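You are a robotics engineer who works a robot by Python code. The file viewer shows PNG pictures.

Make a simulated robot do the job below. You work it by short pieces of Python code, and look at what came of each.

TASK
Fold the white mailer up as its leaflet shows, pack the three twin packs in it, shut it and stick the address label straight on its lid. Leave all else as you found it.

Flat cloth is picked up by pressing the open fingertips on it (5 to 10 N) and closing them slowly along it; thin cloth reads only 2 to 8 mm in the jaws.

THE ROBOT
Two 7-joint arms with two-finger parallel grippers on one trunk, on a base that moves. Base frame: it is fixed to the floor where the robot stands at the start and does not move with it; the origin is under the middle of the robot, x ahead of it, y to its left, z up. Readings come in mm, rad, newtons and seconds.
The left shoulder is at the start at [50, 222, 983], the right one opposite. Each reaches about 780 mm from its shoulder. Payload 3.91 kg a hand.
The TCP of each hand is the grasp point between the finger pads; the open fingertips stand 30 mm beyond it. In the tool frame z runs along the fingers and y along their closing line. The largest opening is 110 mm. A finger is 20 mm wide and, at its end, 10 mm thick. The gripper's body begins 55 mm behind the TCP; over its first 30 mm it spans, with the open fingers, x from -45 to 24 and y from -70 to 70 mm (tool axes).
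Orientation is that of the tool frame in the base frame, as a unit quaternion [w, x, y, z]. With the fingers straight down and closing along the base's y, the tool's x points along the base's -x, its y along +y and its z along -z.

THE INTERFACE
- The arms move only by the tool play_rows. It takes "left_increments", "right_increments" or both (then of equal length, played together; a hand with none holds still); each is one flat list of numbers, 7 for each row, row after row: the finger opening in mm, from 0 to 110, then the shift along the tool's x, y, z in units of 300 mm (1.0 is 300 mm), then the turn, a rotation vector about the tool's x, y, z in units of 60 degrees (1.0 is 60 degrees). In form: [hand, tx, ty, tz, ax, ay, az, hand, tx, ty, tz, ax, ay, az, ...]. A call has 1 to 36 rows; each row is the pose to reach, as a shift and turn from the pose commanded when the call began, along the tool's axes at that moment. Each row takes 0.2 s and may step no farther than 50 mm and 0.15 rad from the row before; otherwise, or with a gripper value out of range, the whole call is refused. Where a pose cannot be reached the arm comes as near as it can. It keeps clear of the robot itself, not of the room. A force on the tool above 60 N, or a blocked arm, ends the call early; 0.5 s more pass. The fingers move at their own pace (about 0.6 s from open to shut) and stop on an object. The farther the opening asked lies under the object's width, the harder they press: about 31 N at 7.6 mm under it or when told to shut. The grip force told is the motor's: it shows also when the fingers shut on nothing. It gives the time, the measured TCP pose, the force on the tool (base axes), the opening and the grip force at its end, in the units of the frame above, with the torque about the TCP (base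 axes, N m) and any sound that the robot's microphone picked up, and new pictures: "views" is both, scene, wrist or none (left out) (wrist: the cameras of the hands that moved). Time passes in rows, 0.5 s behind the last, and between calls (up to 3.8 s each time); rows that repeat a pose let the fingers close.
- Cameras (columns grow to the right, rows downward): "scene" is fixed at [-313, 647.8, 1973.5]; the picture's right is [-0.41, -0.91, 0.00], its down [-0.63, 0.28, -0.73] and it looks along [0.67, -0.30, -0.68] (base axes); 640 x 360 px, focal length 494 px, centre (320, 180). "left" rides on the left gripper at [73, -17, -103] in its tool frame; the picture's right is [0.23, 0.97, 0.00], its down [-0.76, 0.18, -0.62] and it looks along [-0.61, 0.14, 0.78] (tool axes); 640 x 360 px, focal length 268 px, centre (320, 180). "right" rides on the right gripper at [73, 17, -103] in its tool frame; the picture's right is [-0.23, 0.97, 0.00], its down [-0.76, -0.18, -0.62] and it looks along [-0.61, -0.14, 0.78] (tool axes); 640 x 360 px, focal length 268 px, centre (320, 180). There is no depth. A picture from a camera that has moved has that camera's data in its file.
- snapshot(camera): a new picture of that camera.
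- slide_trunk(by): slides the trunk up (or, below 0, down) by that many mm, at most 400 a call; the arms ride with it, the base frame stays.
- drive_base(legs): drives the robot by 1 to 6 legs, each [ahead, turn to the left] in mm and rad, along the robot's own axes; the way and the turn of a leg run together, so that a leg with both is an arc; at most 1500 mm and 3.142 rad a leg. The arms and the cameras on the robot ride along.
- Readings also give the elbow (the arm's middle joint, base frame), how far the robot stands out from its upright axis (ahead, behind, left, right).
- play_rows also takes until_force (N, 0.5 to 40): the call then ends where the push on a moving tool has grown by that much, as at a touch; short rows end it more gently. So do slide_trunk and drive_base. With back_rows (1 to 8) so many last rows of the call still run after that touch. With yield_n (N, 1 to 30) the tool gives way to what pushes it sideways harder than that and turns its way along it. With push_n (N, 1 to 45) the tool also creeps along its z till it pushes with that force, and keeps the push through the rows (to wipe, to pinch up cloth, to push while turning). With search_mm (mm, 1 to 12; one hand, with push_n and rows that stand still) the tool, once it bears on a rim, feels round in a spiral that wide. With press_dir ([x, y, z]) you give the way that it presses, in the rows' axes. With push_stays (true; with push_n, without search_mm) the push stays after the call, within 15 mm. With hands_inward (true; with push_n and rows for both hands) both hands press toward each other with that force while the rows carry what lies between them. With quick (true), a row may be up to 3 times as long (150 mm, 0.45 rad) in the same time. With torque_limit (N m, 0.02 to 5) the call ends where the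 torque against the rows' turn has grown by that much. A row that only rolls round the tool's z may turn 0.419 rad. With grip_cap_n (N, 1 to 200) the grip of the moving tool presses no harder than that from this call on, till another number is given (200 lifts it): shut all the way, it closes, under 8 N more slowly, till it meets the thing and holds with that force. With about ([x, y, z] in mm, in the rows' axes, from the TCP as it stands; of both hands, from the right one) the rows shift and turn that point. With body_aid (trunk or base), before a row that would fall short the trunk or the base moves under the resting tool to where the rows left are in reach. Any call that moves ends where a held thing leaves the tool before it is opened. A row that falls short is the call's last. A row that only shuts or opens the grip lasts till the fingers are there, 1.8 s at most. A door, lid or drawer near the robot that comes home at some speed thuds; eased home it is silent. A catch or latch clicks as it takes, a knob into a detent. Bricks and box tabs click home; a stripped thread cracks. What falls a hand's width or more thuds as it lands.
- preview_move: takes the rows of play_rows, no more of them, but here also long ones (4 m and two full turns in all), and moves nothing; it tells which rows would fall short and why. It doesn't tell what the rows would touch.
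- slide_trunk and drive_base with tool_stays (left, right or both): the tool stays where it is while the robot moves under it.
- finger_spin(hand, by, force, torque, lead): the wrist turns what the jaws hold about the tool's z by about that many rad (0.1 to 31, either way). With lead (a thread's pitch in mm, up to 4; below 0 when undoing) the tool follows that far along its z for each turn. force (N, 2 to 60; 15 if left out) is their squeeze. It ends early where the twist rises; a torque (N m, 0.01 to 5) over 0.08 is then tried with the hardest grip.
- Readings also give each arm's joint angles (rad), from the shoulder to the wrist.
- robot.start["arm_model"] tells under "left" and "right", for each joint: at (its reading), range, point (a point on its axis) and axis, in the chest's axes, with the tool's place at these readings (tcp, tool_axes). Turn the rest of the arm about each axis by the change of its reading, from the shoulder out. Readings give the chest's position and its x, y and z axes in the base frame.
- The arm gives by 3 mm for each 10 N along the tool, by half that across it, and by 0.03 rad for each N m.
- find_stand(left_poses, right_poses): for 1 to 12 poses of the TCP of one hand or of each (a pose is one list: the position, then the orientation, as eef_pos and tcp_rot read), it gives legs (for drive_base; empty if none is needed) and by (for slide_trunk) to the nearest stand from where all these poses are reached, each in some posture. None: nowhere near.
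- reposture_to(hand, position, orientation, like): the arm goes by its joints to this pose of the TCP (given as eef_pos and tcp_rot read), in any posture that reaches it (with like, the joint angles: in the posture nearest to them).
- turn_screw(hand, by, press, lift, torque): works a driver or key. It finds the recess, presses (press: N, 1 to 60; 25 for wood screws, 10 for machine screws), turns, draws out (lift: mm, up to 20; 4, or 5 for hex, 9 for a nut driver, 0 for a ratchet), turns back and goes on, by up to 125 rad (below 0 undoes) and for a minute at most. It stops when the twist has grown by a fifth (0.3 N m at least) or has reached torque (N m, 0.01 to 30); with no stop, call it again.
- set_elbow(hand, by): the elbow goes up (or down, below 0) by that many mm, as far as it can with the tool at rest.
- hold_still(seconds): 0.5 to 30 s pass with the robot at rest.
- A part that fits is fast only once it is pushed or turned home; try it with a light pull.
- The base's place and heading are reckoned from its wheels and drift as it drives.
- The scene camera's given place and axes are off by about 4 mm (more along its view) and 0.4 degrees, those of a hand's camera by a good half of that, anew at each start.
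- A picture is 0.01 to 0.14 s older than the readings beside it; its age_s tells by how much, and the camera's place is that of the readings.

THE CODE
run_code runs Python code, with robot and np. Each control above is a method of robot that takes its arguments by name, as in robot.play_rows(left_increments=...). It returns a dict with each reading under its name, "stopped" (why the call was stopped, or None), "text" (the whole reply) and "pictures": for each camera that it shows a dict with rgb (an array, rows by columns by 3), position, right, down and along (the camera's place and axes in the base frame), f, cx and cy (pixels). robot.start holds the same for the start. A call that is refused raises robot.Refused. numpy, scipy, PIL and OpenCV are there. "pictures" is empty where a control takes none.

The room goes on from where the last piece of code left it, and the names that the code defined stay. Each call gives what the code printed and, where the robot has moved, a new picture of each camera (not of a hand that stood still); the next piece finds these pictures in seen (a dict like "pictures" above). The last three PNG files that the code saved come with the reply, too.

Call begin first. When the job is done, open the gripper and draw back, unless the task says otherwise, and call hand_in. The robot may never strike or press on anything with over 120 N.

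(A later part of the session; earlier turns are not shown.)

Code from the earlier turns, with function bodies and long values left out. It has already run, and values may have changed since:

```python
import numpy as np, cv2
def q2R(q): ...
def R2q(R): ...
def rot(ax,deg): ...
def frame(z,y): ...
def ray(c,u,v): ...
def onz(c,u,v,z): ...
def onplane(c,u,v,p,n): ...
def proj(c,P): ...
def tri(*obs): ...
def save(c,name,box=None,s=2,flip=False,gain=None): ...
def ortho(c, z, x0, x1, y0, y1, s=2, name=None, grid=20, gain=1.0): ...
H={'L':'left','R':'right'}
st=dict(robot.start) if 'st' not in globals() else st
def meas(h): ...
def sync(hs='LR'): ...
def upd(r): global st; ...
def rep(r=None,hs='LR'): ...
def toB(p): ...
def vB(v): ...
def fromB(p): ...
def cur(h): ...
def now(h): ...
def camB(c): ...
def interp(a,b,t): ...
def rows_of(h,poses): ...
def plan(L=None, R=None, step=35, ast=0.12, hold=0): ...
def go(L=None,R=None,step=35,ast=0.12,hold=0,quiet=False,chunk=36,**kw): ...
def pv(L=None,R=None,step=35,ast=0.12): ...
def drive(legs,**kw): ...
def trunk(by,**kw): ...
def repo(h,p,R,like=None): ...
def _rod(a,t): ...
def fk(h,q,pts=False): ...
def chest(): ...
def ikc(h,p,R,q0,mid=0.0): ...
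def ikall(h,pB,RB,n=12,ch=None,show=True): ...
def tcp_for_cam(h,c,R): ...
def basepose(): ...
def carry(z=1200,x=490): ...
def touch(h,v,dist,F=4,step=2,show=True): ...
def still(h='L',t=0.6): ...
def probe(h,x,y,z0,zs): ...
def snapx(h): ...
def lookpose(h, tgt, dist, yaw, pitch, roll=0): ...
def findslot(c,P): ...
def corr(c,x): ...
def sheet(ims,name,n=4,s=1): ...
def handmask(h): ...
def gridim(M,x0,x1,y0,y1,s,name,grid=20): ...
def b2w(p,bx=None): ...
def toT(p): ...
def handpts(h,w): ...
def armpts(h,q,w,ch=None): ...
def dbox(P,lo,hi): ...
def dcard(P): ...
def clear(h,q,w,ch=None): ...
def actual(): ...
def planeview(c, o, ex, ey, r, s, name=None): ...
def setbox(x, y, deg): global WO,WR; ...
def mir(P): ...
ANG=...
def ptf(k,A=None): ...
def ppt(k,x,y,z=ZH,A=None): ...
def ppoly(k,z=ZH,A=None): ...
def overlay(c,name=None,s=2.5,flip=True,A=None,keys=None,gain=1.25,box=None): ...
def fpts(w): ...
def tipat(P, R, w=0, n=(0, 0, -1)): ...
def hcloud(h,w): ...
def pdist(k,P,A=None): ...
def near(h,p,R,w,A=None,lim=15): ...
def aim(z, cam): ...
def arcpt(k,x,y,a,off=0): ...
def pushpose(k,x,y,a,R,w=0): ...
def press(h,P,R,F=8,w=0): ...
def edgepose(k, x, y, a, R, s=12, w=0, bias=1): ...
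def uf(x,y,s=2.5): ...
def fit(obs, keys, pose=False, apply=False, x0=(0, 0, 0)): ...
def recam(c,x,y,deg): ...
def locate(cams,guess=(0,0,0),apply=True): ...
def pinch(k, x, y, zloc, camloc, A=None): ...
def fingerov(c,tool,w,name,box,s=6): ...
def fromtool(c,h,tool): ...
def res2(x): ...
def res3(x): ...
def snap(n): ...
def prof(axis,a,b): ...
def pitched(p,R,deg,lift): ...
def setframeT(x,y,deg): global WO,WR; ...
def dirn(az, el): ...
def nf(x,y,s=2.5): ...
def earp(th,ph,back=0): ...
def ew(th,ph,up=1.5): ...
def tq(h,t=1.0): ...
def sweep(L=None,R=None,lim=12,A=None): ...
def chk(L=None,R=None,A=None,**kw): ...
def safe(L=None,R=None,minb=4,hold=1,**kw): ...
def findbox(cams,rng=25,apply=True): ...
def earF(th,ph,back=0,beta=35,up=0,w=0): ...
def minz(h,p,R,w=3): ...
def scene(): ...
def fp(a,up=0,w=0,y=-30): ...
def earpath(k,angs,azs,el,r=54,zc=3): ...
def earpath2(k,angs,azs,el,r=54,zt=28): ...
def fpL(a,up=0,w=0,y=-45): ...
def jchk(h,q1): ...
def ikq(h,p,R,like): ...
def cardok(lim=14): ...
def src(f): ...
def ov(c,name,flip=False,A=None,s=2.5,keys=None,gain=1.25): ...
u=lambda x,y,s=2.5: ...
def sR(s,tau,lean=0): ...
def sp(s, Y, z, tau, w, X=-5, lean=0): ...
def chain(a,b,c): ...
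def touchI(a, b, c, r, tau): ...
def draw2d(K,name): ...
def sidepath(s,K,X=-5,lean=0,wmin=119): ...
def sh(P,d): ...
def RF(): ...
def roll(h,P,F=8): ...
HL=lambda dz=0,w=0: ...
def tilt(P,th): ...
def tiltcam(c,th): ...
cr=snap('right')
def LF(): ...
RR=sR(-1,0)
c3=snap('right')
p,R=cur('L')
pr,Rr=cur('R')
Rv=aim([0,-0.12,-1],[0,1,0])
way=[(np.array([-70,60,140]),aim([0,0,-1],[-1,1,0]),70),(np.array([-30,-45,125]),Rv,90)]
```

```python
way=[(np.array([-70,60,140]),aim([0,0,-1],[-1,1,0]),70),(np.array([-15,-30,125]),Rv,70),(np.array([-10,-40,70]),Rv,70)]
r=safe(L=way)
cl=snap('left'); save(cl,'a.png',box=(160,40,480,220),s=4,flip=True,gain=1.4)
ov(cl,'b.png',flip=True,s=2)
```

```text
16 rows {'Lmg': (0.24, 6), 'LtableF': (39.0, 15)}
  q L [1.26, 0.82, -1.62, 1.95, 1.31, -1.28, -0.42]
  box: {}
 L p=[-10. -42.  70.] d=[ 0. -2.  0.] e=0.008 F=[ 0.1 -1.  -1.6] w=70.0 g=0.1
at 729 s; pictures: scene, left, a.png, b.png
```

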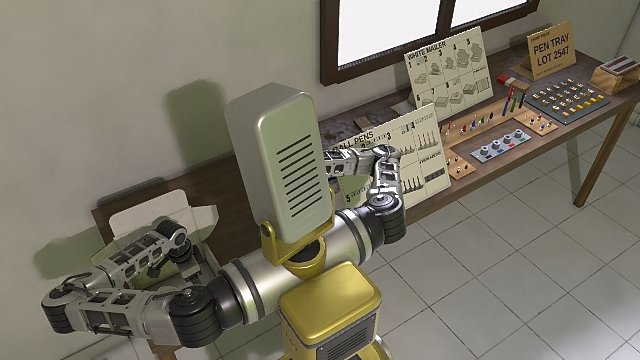

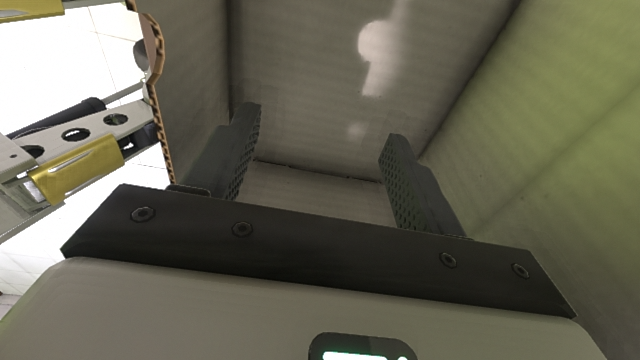

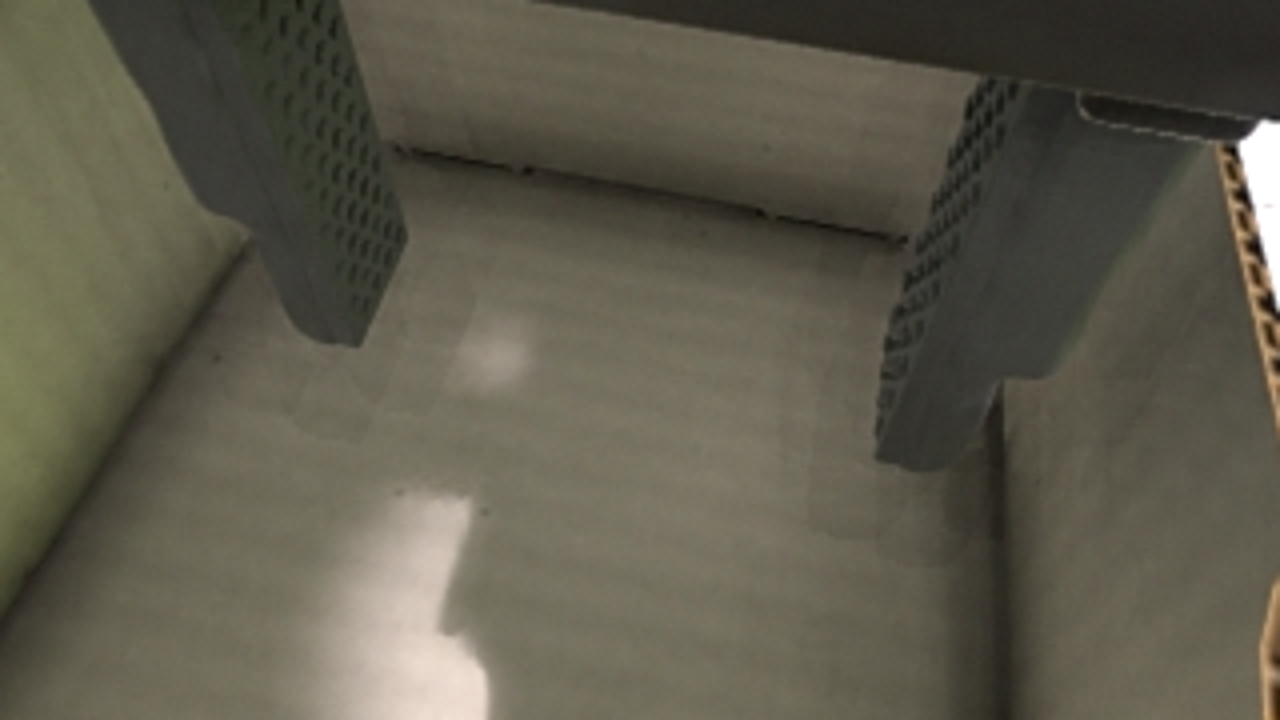

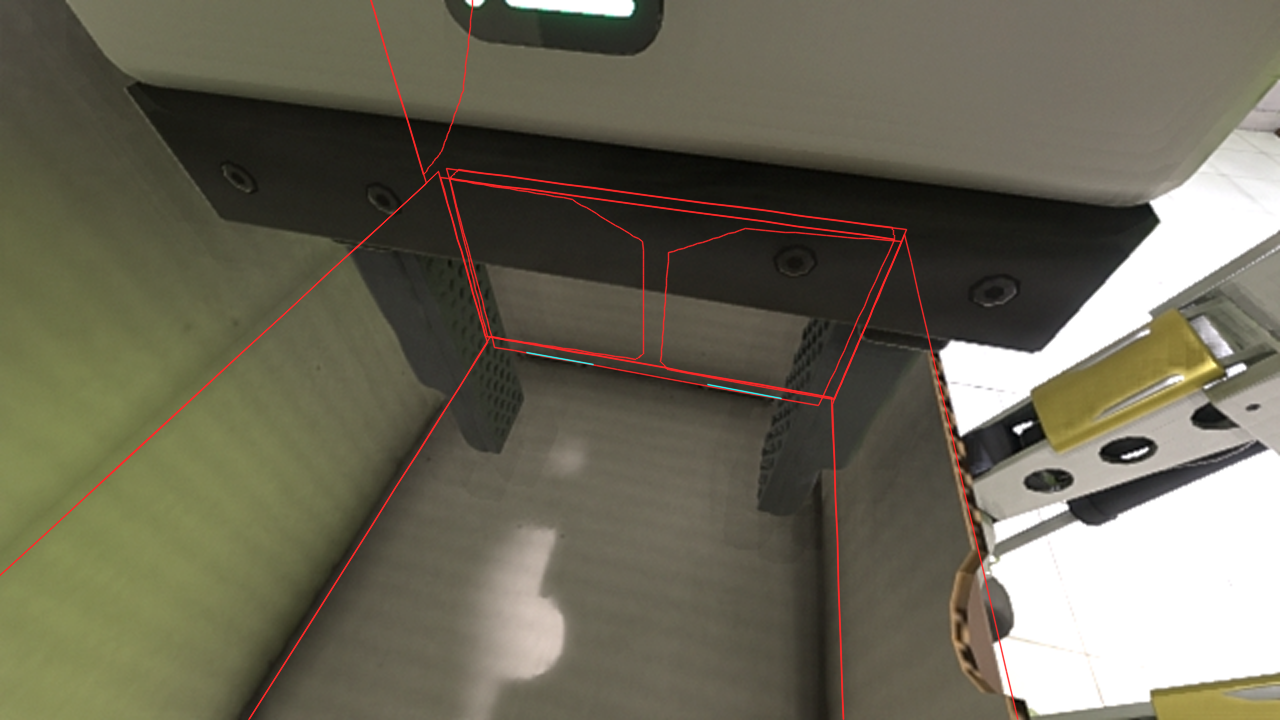

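```python
clR=cl
r=safe(L=[(np.array([-15,-30,130]),Rv,70),(np.array([-70,60,145]),aim([0,0,-1],[-1,1,0]),70),(np.array([-60,230,170]),sR(1,15),40)])
RvR=aim([0,0.12,-1],[0,-1,0])
way=[(np.array([-80,-100,160]),aim([0,0,-1],[-1,-1,0]),70),(np.array([-15,30,130]),RvR,70),(np.array([-10,40,70]),RvR,70)]
r=safe(R=way)
cr=snap('right'); save(cr,'a.png',box=(160,40,480,220),s=4,flip=True,gain=1.4)
save(clR,'b.png',box=(240,140,400,200),s=8,flip=True,gain=1.8); save(cr,'c.png',box=(240,140,400,200),s=8,flip=True,gain=1.8)
```

```text
16 rows {'Lmg': (0.23, 8)}
  q L [1.36, 1.63, -1.47, 1.87, 1.81, -1.4, 0.21]
  box: {}
 L p=[-58.6 229.6 173.2] d=[ 1.  -0.3  2.2] e=0.002 F=[ 0.4 -0.1  0.3] w=40.1 g=0.2
17 rows {'Rik': (-23.0, 16), 'Rmg': (0.03, 14), 'Rcard': (55.0, 3), 'RtableF': (39.0, 16)}
  q R [1.21, -0.37, -1.57, 0.98, 1.23, -1.31, -0.2]
  box: {}
Traceback (most recent call last):
  File "code129", line 5, in <module>
    r=safe(R=way)
RuntimeError: right hand would fall short: row 15, 16, 17 (row 15: joint 2 at its end (1 is at the shoulder); short by 5.0 mm and 0.035 rad; no clear posture reaches the last pose from here; it does with the tool turned by [0.262, 0.035, 0.0] rad about the base axes; with body_aid the robot looks for a place from which the rows are in reach)
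at 733 s; pictures: scene, left
```

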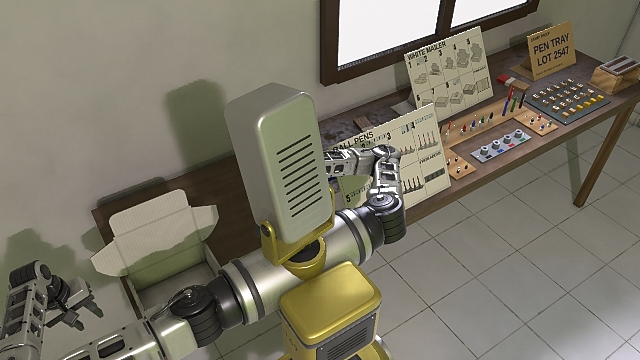

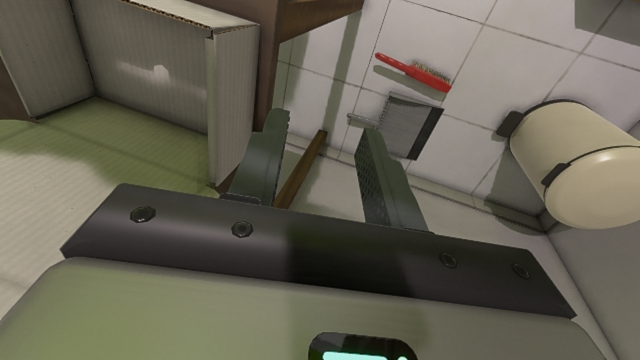

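```python
RvR=aim([0.05,0.4,-1],[0,-1,0])
way=[(np.array([-80,-100,160]),aim([0,0.1,-1],[-1,-1,0]),70),(np.array([-15,30,130]),RvR,70),(np.array([-10,50,70]),RvR,70)]
r=safe(R=way)
cr=snap('right'); save(cr,'a.png',box=(160,40,480,220),s=4,flip=True,gain=1.4)
uv=proj(cr,[0,107,3]); print(uv); b=(int(uv[0])-80,int(uv[1])-30,int(uv[0])+80,int(uv[1])+30)
save(clR,'b.png',box=(240,140,400,200),s=8,flip=True,gain=1.8); save(cr,'c.png',box=b,s=8,flip=True,gain=1.8)
```

```text
17 rows {'Rmg': (0.07, 16), 'Rcard': (57.0, 3), 'RtableF': (36.0, 16)}
  q R [1.24, -0.33, -1.66, 1.03, 1.31, -1.05, -0.19]
  box: {}
 R p=[-10.8  51.5  71.7] d=[-0.5  1.   1.2] e=0.002 F=[ 0.8 -0.1  0. ] w=69.9 g=0.0
[319.9 132.3]
at 737 s; pictures: scene, right, a.png, b.png, c.png
```

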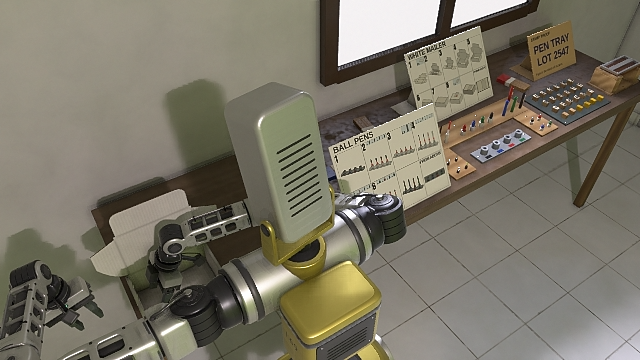

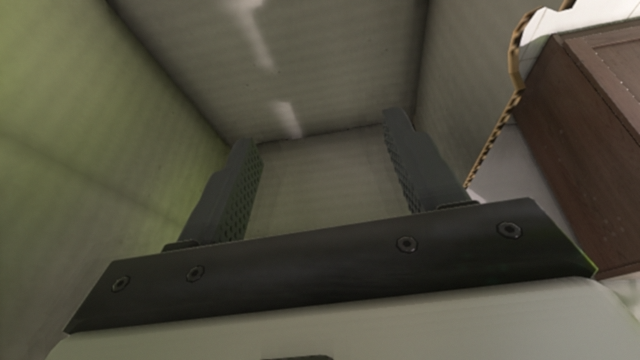

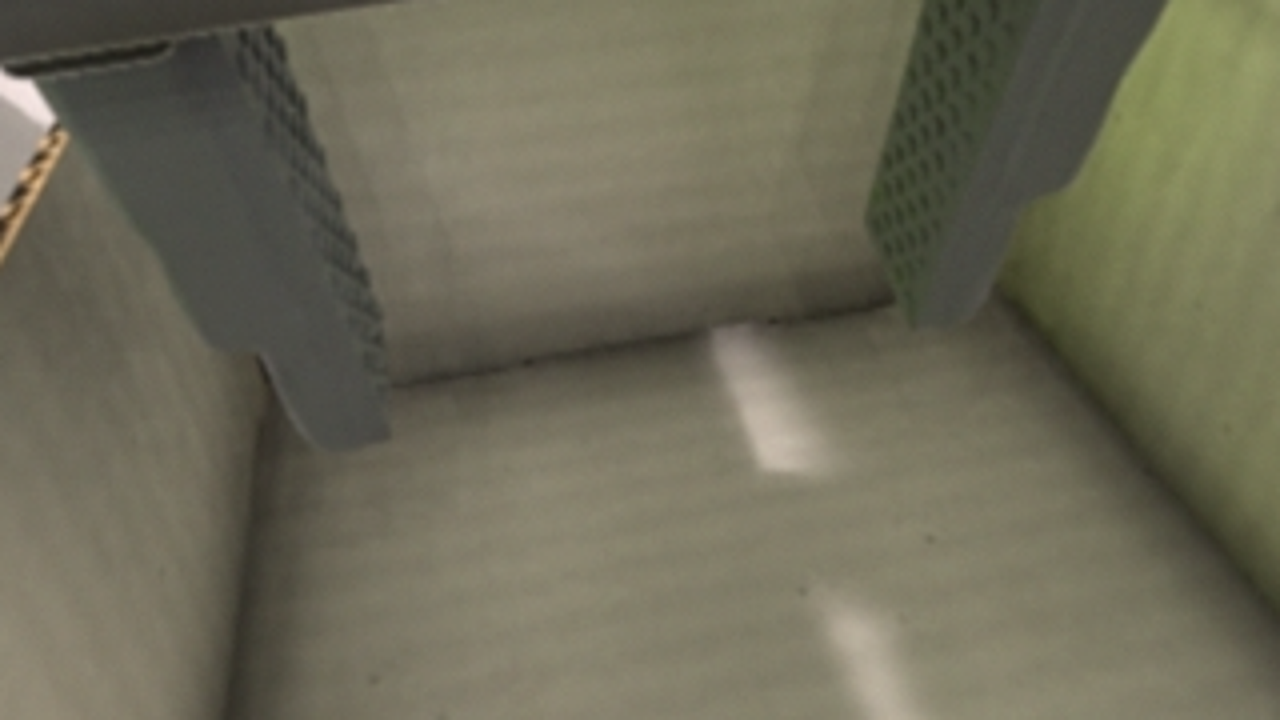

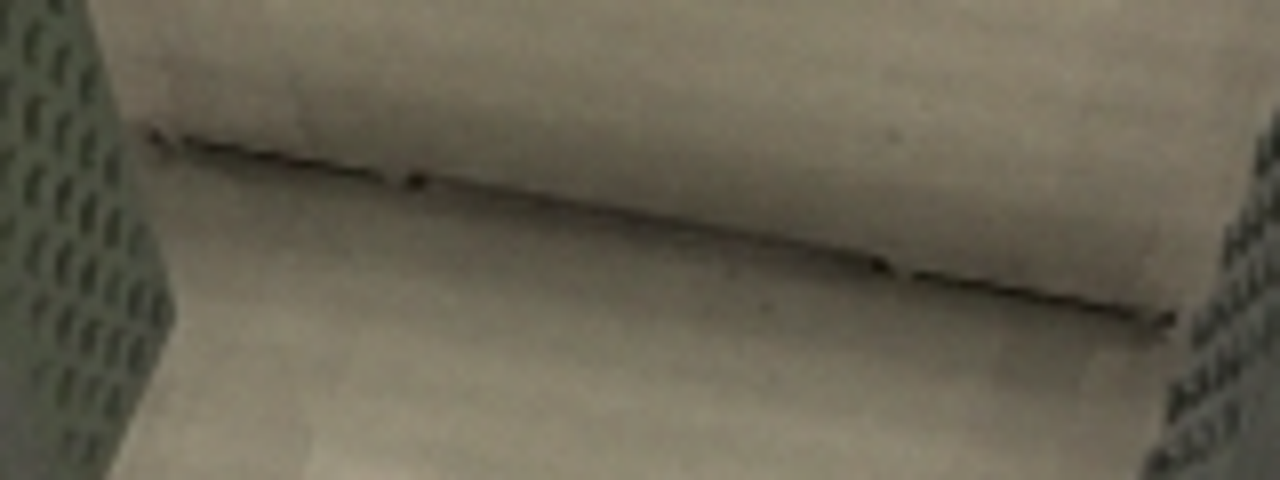

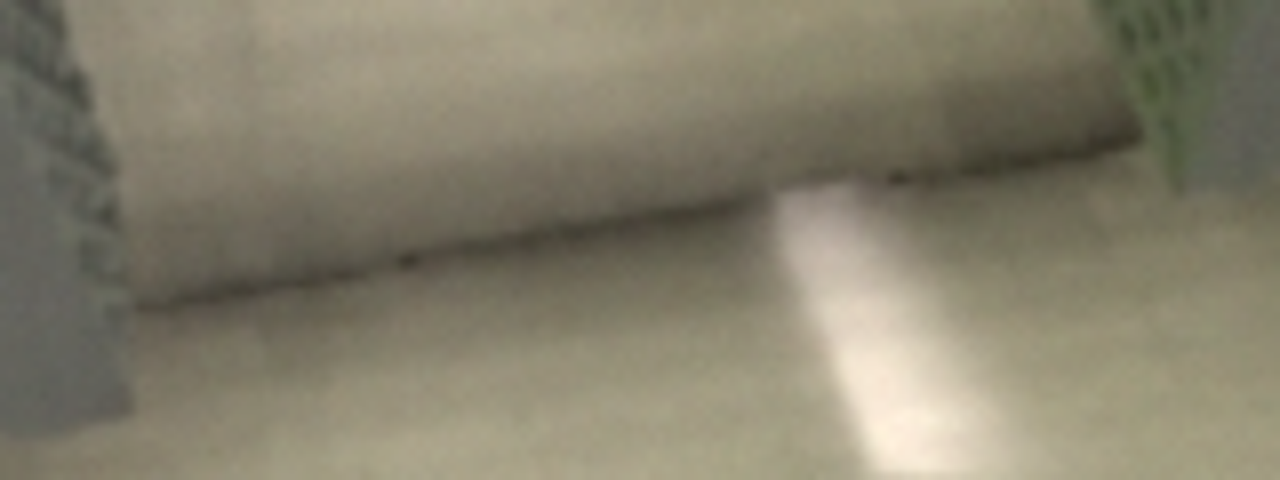

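```python
way=[(np.array([-15,30,135]),RvR,40),(np.array([-50,-60,150]),aim([0,0.1,-1],[-1,-1,0]),10),(np.array([0,-107,135]),sR(-1,0),0)]
r=safe(R=way)
RR=sR(-1,0)
go(R=(np.array([0,-107,118]),RR,0),step=8,hold=1)
r=touch('R',[0,0,-1],14,F=3,step=1.5)
p,_=now('R'); z0=p[2]; print('touch z',z0-30)
for d in (2,4,6,8):
    r=go(R=(np.array([0,-107,z0-d]),RR,0),step=1,hold=3,filt=False)
    if 'heard' in r or vB(st['right_contact_force'])[2]>20: break
cr=snap('right'); save(cr,'a.png',s=2,flip=True,gain=1.2)
```

```text
17 rows {'Rmg': (0.12, 0)}
  q R [1.43, -0.02, -1.61, 1.44, 1.44, -1.52, 1.47]
  box: {}
 R p=[  -1.1 -105.9  135.2] d=[-0.7  0.8  0.1] e=0.006 F=[-0.3  0.6  0. ] w=0.4 g=24.6
 R p=[  -1.3 -106.8  117.2] d=[-0.9  0.1 -0.6] e=0.002 F=[ 0.3 -0.2  0.4] w=0.4 g=24.1
STOP stopped in row 6 (right hand): the force on the tool changed by as much as was asked; the commanded pose now l
 R p=[  -1.1 -106.5  112.9] d=[0. 0. 0.] e=0.000 F=[ 0.4 -0.6  1.9] w=0.4 g=24.4
touch z 82.89999999999998
 R p=[   0.7 -107.9  113.2] d=[ 0.7 -0.9  2.3] e=0.000 F=[-1.4  0.1  3.5] w=0.4 g=24.5
 R p=[   0.8 -107.9  112.7] d=[ 0.8 -0.9  3.8] e=0.000 F=[-1.7  0.3  5.6] w=0.4 g=24.2
 R p=[   0.6 -106.7  110.6] d=[0.6 0.3 3.7] e=0.000 F=[-1.2  0.3 10.8] w=0.4 g=24.3
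 R p=[   0.7 -106.7  110.4] d=[0.7 0.3 5.5] e=0.000 F=[-4.1  0.  15.1] w=0.4 g=23.9
at 748 s; pictures: scene, right, a.png
```

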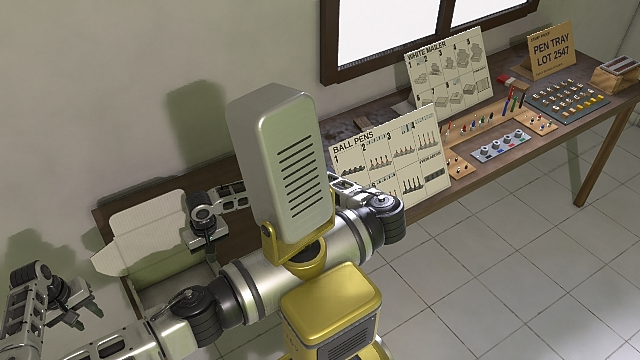

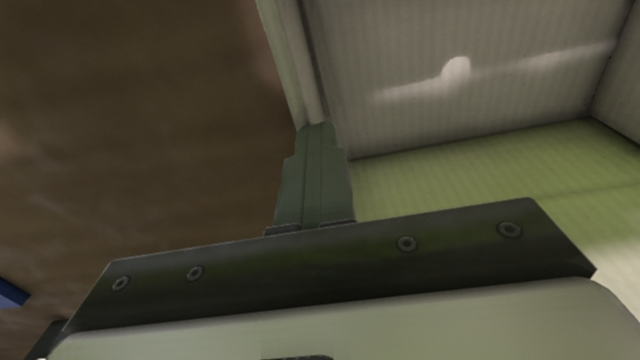

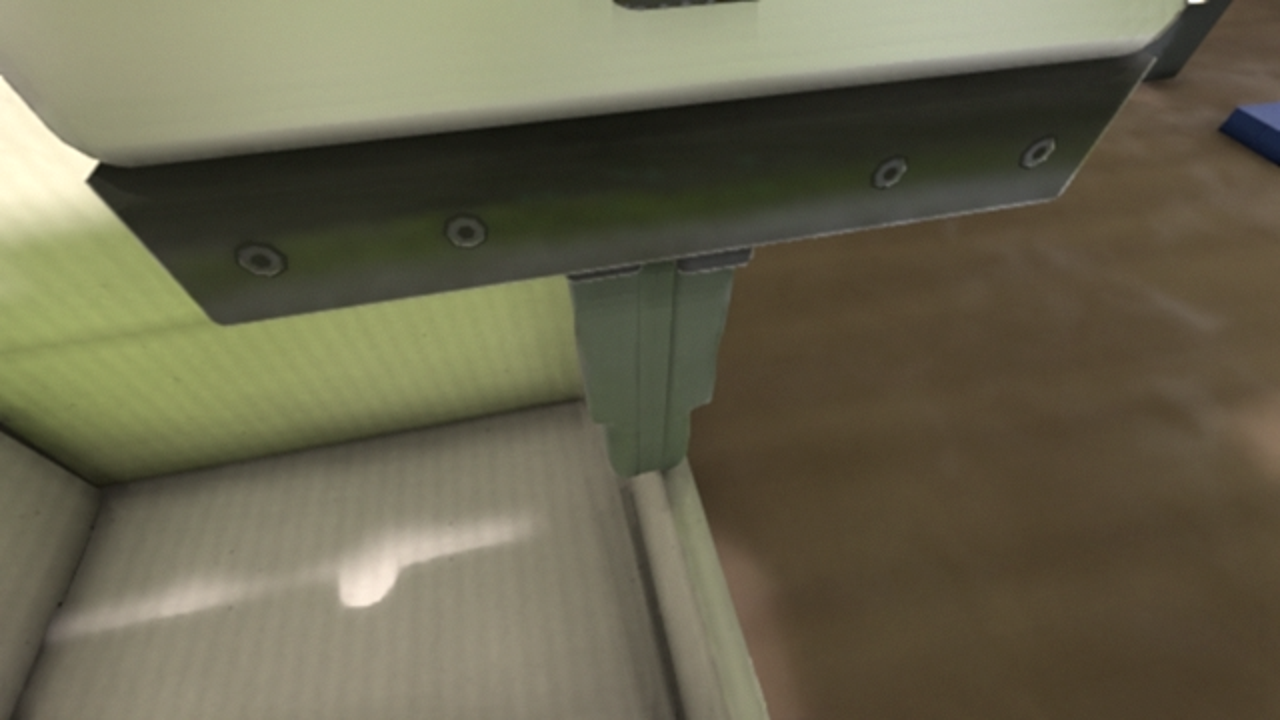

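```python
for d in (10,12):
    r=go(R=(np.array([0,-107,z0-d]),RR,0),step=1,hold=3,filt=False)
    if 'heard' in r or vB(st['right_contact_force'])[2]>22: break
r=robot.snapshot(camera='right'); print(r.keys())
go(R=(np.array([0,-107,z0+3]),RR,0),step=3,hold=3,filt=False)
r=touch('R',[0,0,-1],10,F=2,step=0.7); print('touch z',now('R')[0][2]-30)
go(R=(np.array([0,-107,z0+10]),RR,0),step=3,hold=1,filt=False)
```

```text
R p=[   0.7 -106.7  110.3] d=[0.7 0.3 7.4] e=0.002 F=[-3.8 -1.3 20.3] w=0.4 g=24.2
 R p=[   0.7 -106.7  110.2] d=[0.7 0.3 9.3] e=0.002 F=[-4.1 -1.  20.6] w=0.4 g=24.2
dict_keys(['stopped', 'text', 'taken', 'pictures'])
 R p=[  -0.2 -107.6  116.3] d=[-0.2 -0.6  0.4] e=0.002 F=[-0.4  0.4 -0.4] w=0.4 g=24.1
STOP stopped in row 8 (right hand): the force on the tool changed by as much as was asked; the commanded pose now l
 R p=[   1.6 -107.3  111.9] d=[0. 0. 0.] e=0.000 F=[-0.1 -0.4  0.6] w=0.4 g=24.3
touch z 81.89999999999998
 R p=[  -1.  -107.7  122.5] d=[-1.  -0.7 -0.4] e=0.002 F=[-0.3  0.8 -0.1] w=0.4 g=24.5
at 755 s; pictures: scene, right
```

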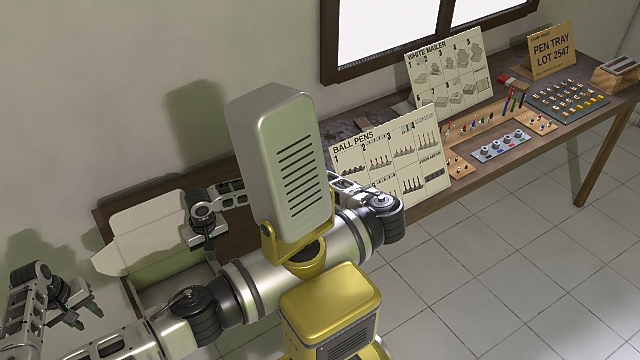

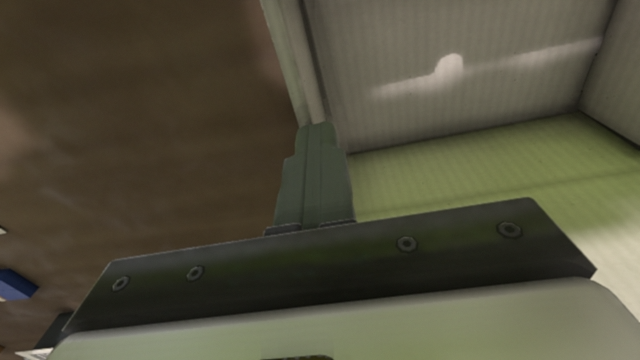

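```python
go(R=[(np.array([-10,-120,150]),RR,10),(np.array([-60,-260,190]),sR(-1,20),40)],quiet=True)
way=[(np.array([-70,60,150]),aim([0,0,-1],[-1,1,0]),70),(np.array([-15,-30,125]),Rv,80),(np.array([-6,-42,70]),Rv,80)]
r=safe(L=way)
cl=snap('left'); save(cl,'a.png',box=(240,140,400,200),s=8,flip=True,gain=1.8); save(clR,'b.png',box=(240,140,400,200),s=8,flip=True,gain=1.8)
```

```text
16 rows {'Lmg': (0.23, 6), 'LtableF': (39.0, 15)}
  q L [1.22, 0.81, -1.57, 1.94, 1.3, -1.31, -0.43]
  box: {'L F:f': (10, 0.86)}
 L p=[ -5.6 -42.8  70.3] d=[ 0.3 -0.6  0.2] e=0.002 F=[ 0.2 -0.8  0. ] w=80.2 g=0.0
at 761 s; pictures: scene, right, left, a.png, b.png
```

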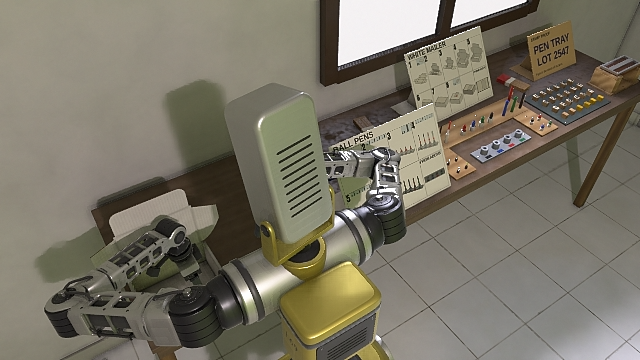

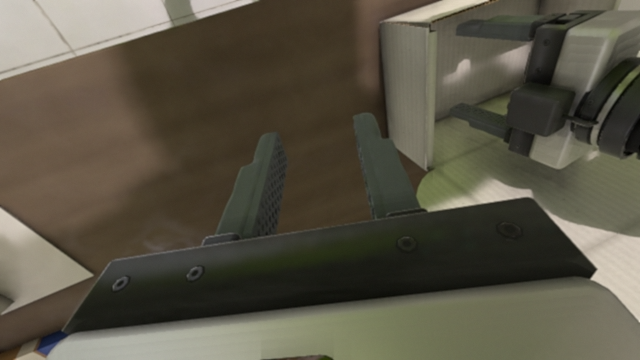

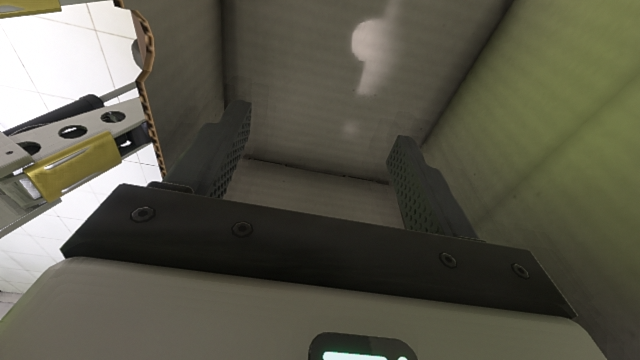

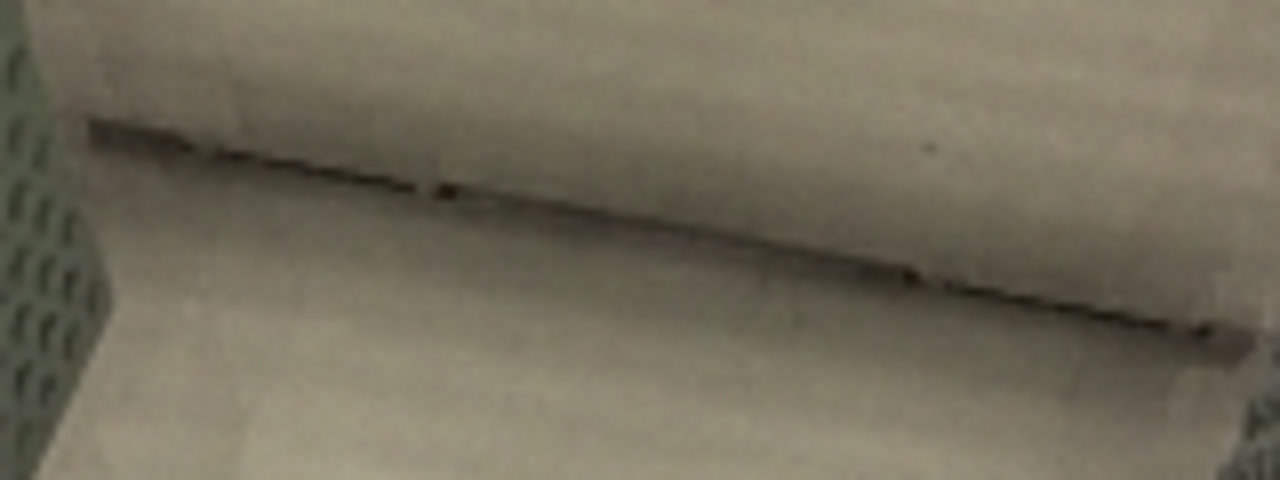

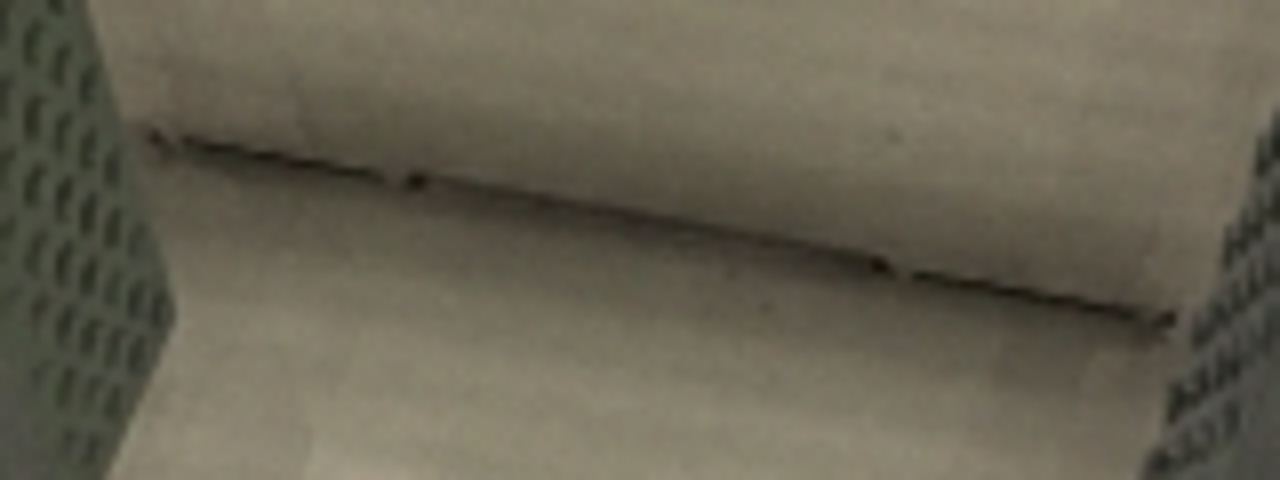

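```python
clR2=cl
Rv2=aim([0,0.12,-1],[0,-1,0])
way=[(np.array([-15,-30,135]),Rv,80),(np.array([-50,20,150]),aim([0,0,-1],[-1,0,0]),80),(np.array([-15,30,135]),Rv2,80),(np.array([0,42,70]),Rv2,80)]
r=safe(L=way)
cl=snap('left'); save(cl,'a.png',box=(240,140,400,200),s=8,flip=True,gain=1.8); save(clR2,'b.png',box=(240,140,400,200),s=8,flip=True,gain=1.8)
```

```text
32 rows {'Lmg': (0.3, 15), 'LtableF': (39.0, 31)}
  q L [1.16, 0.91, -1.49, 1.93, 1.19, -1.53, 2.61]
  box: {'L F:f': (11, 0.0)}
Traceback (most recent call last):
  File "code134", line 4, in <module>
    r=safe(L=way)
RuntimeError: left hand would fall short: row 30, 31, 32 (row 30: joint 7 at its end (1 is at the shoulder); short by 1.0 mm and 0.593 rad; another posture of the arm reaches the last pose; with body_aid the robot looks for a place from which the rows are in reach)
at 761 s; pictures: scene
```

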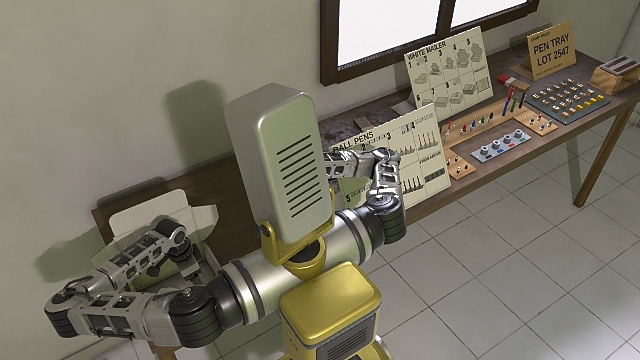

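```python
Rv2=aim([0,0.12,-1],[-0.4,-1,0])
way=[(np.array([-15,-30,135]),Rv,80),(np.array([-50,20,150]),aim([0,0,-1],[-1,0,0]),80),(np.array([-10,30,135]),Rv2,70),(np.array([-4,42,72]),Rv2,70)]
pv(L=way)
r=safe(L=way)
cl=snap('left'); uv=proj(cl,[0,107,3]); b=(int(uv[0])-80,int(uv[1])-45,int(uv[0])+80,int(uv[1])+45)
save(cl,'a.png',box=b,s=8,flip=True,gain=1.8)
```

```text
28 rows: every row is in reach
28 rows {'Lmg': (0.3, 15), 'LtableF': (39.0, 27)}
  q L [1.28, 0.92, -1.64, 1.95, 1.24, -1.47, 2.26]
  box: {'L F:f': (11, 0.0)}
 L p=[-2.9 41.1 72.6] d=[ 0.7 -0.7  0.4] e=0.002 F=[-0.1  0.  -0.1] w=70.0 g=0.1
at 767 s; pictures: scene, left, a.png
```

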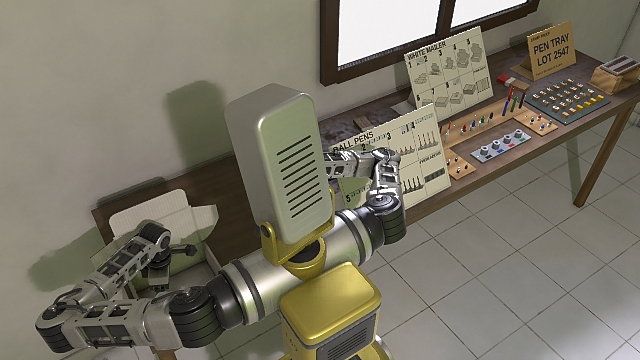

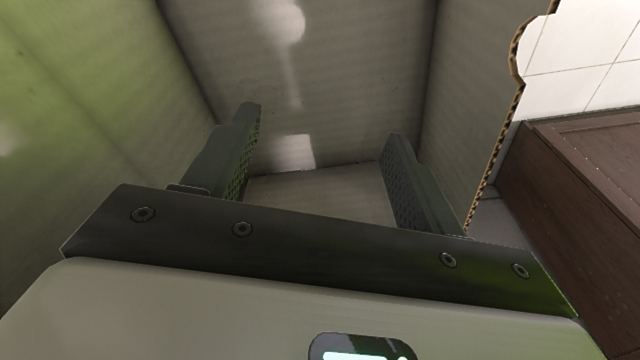

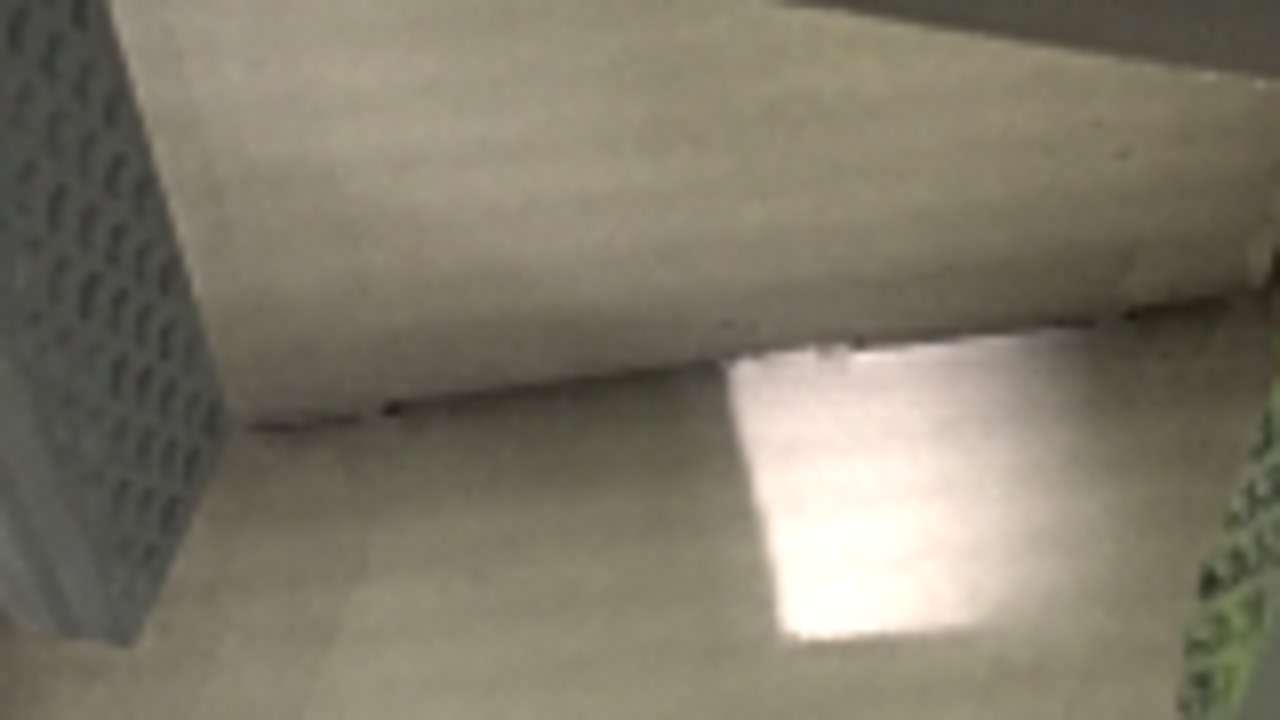

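```python
way=[(np.array([-10,30,140]),Rv2,70),(np.array([-40,0,170]),aim([-0.05,0,-1],[-1,0,0]),90)]
r=safe(L=way)
cl=snap('left'); ov(cl,'a.png',flip=True,s=2.5)
cr=snap('right'); ov(cr,'b.png',flip=True,s=2.5)
```

```text
12 rows {'Lmg': (0.31, 1)}
  q L [1.46, 0.95, -1.52, 2.14, 1.54, -1.59, 1.19]
  box: {}
 L p=[-41.4  -0.4 170.7] d=[-1.  -0.3  0.5] e=0.002 F=[ 0.3 -0.3  0. ] w=92.4 g=0.1
at 770 s; pictures: scene, left, a.png, b.png
```

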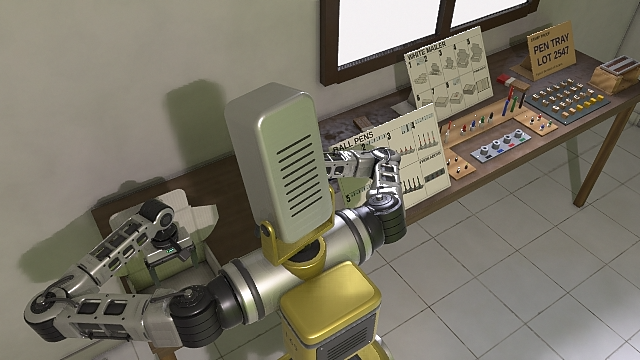

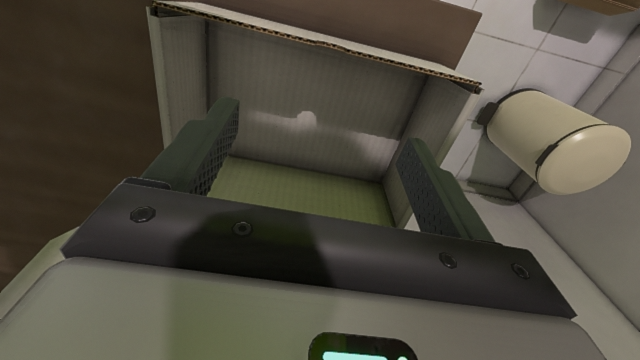

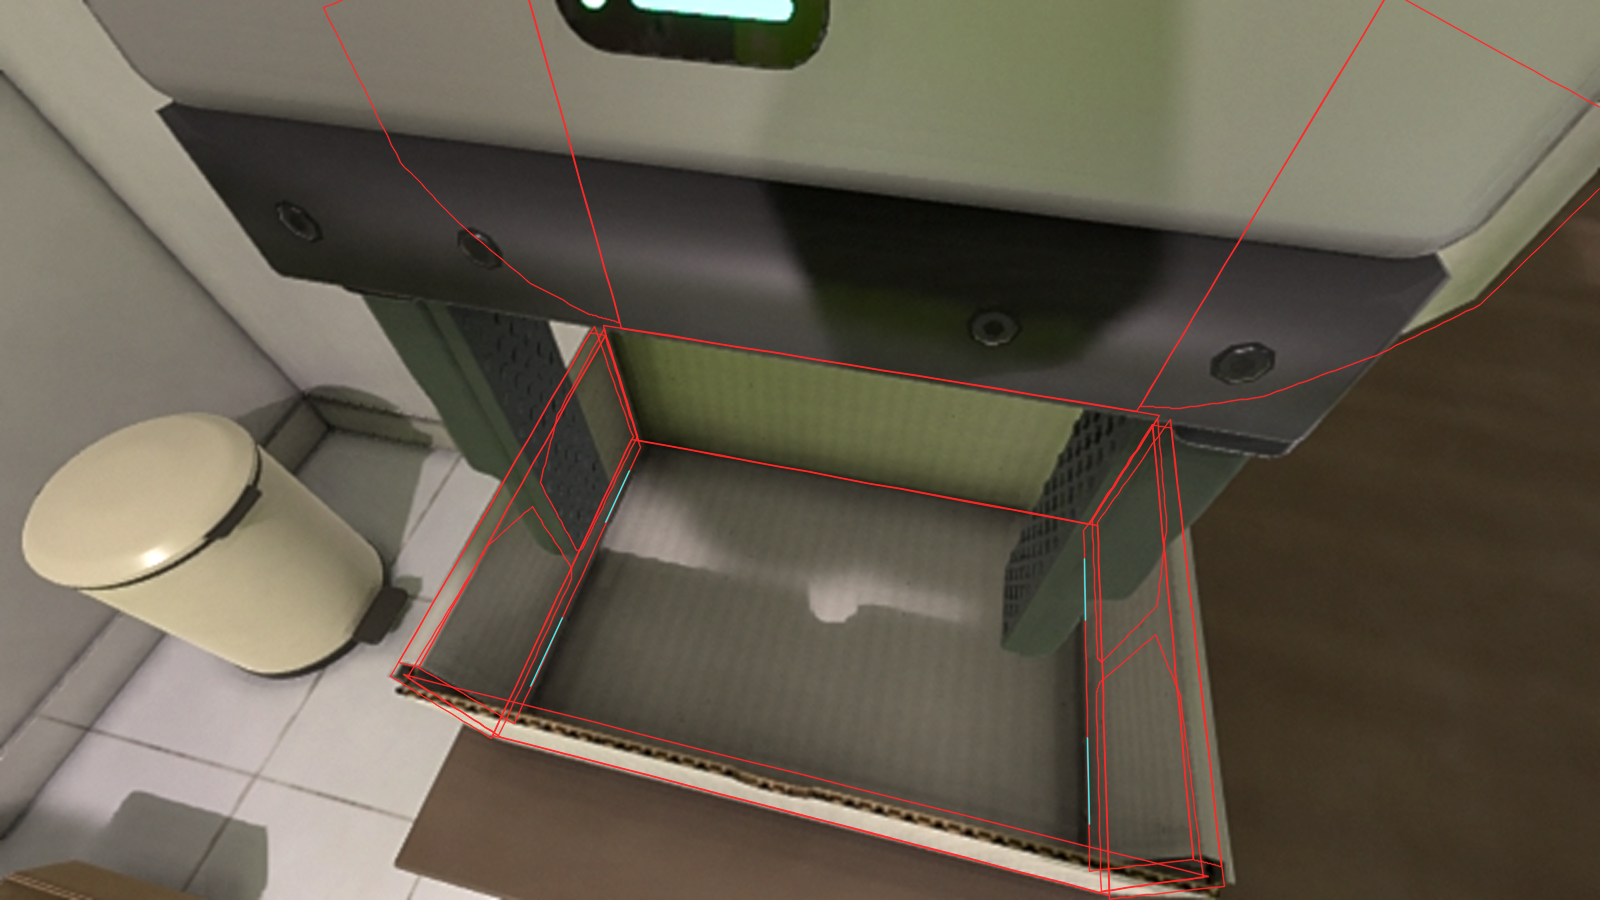

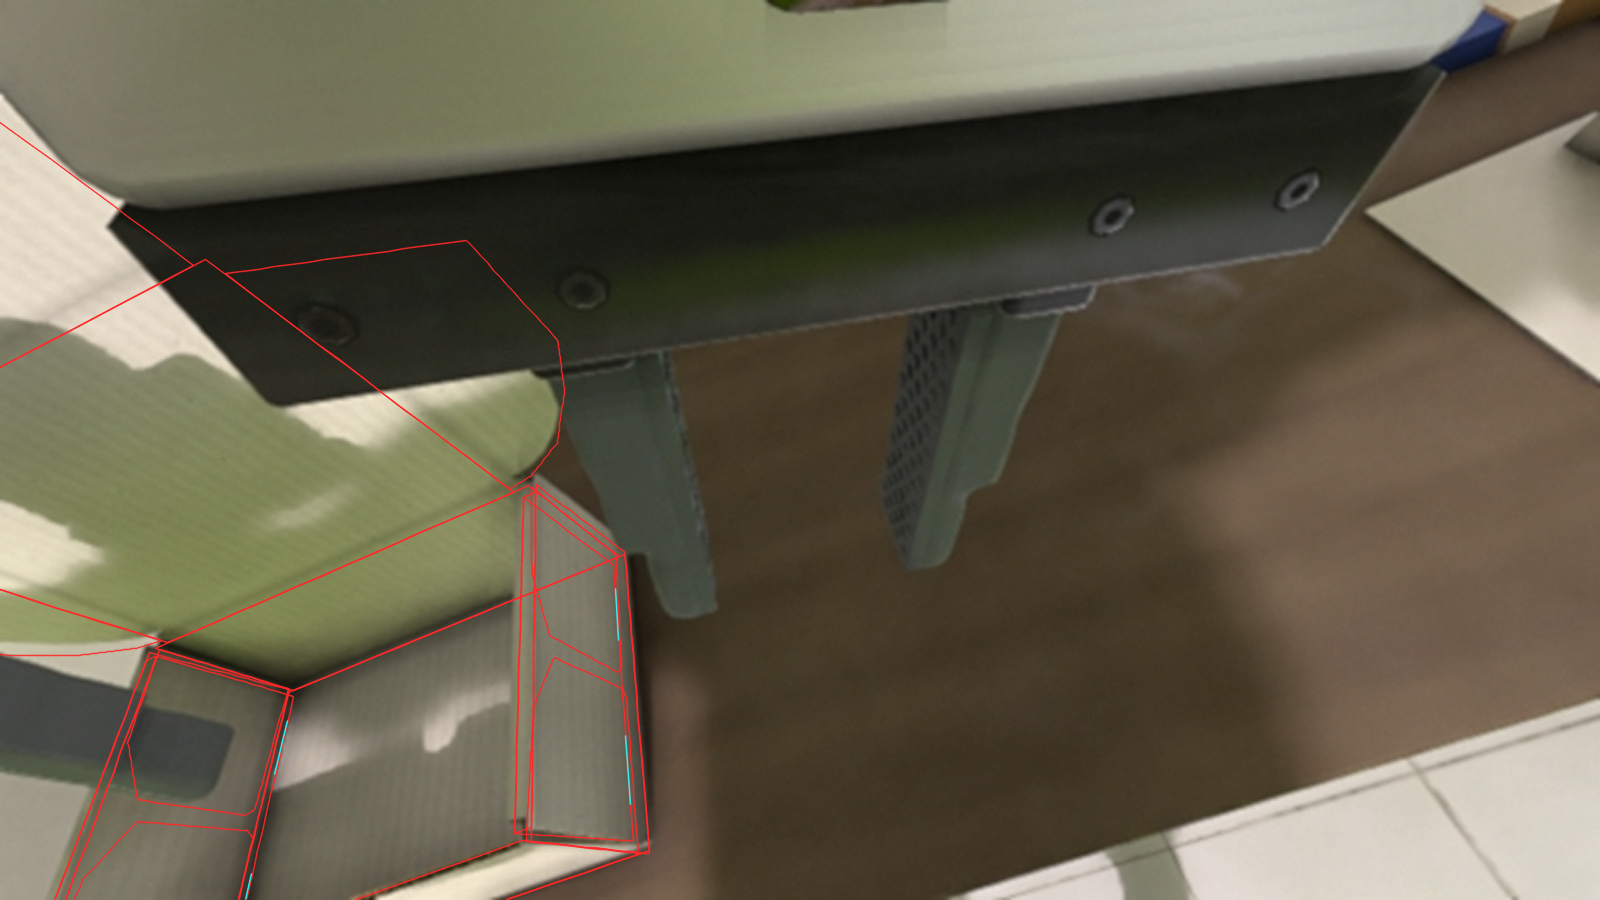

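```python
RL=sR(1,0)
def feel(h,X,Y,z=82,R=None,F=1.5):
    R=RL if R is None else R
    go(**{h:(np.array([X,Y,z+30+6]),R,0)},step=12,hold=2,quiet=True)
    r=touch(h,[0,0,-1],12,F=F,step=0.6,show=False); p=now(h)[0]
    print('feel',h,p[:2],round(p[2]-30,1),vB(st[H[h]+'_contact_force']),r.get('heard',''))
    return p[2]-30
go(L=(np.array([-5,107,135]),RL,0),hold=2)
zl=feel('L',-5,107); go(L=(np.array([-5,107,135]),RL,0),quiet=True)
go(L=(np.array([-5,-107,135]),RL,0),hold=2)
zr=feel('L',-5,-107)
go(L=(np.array([-5,-106,zr+30-8]),RL,0),step=1,hold=3,filt=False)
r=upd(robot.hold_still(seconds=30)); rep(r,'L')
go(L=(np.array([-5,-106,zr+30+5]),RL,0),step=0.6,hold=5,filt=False)
zr=feel('L',-5,-107); go(L=(np.array([-5,-107,135]),RL,0))
```

```text
L p=[ -4.9 107.2 135.8] d=[0.1 0.1 0.6] e=0.001 F=[ 0.4 -0.7  0.2] w=0.0 g=24.6
STOP stopped in row 12 (left hand): the force on the tool changed by as much as was asked; the commanded pose now l
 L p=[ -5.1 107.2 111.4] d=[0. 0. 0.] e=0.000 F=[-0.3 -1.   0.2] w=0.0 g=23.9
feel L [ -5.1 107.2] 81.4 [-0.3 -1.   0.2] 
 L p=[  -5.8 -106.3  135.7] d=[-0.5  0.5  0.5] e=0.006 F=[0.5 0.7 0.2] w=0.0 g=24.1
STOP stopped in row 12 (left hand): the force on the tool changed by as much as was asked; the commanded pose now l
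 L p=[  -5.  -106.7  113.1] d=[0. 0. 0.] e=0.000 F=[ 0.8 -0.5  0.7] w=0.0 g=24.7
feel L [  -5.  -106.7] 83.1 [ 0.8 -0.5  0.7] 
 L p=[  -4.3 -106.2  111.5] d=[ 0.7 -0.2  6.4] e=0.007 F=[-1.1  2.2 13. ] w=0.0 g=24.8
 L p=[  -4.2 -106.   111.5] d=[ 0.8 -0.   6.4] e=0.008 F=[-0.  -0.3 12.8] w=0.0 g=24.5
 L p=[  -4.8 -106.9  118.3] d=[ 0.2 -0.9  0.2] e=0.006 F=[ 0.3 -1.  -0.2] w=0.0 g=23.9
STOP stopped in row 10 (left hand): the force on the tool changed by as much as was asked; the commanded pose now l
 L p=[  -4.7 -107.1  113.3] d=[0. 0. 0.] e=0.000 F=[ 0.4 -0.2  1. ] w=0.0 g=23.7
feel L [  -4.7 -107.1] 83.3 [ 0.4 -0.2  1. ] 
 L p=[  -4.4 -106.   133.7] d=[ 0.4  0.7 -0.9] e=0.004 F=[-0.3  0.5 -0.3] w=0.0 g=24.1
at 823 s; pictures: scene, left
```

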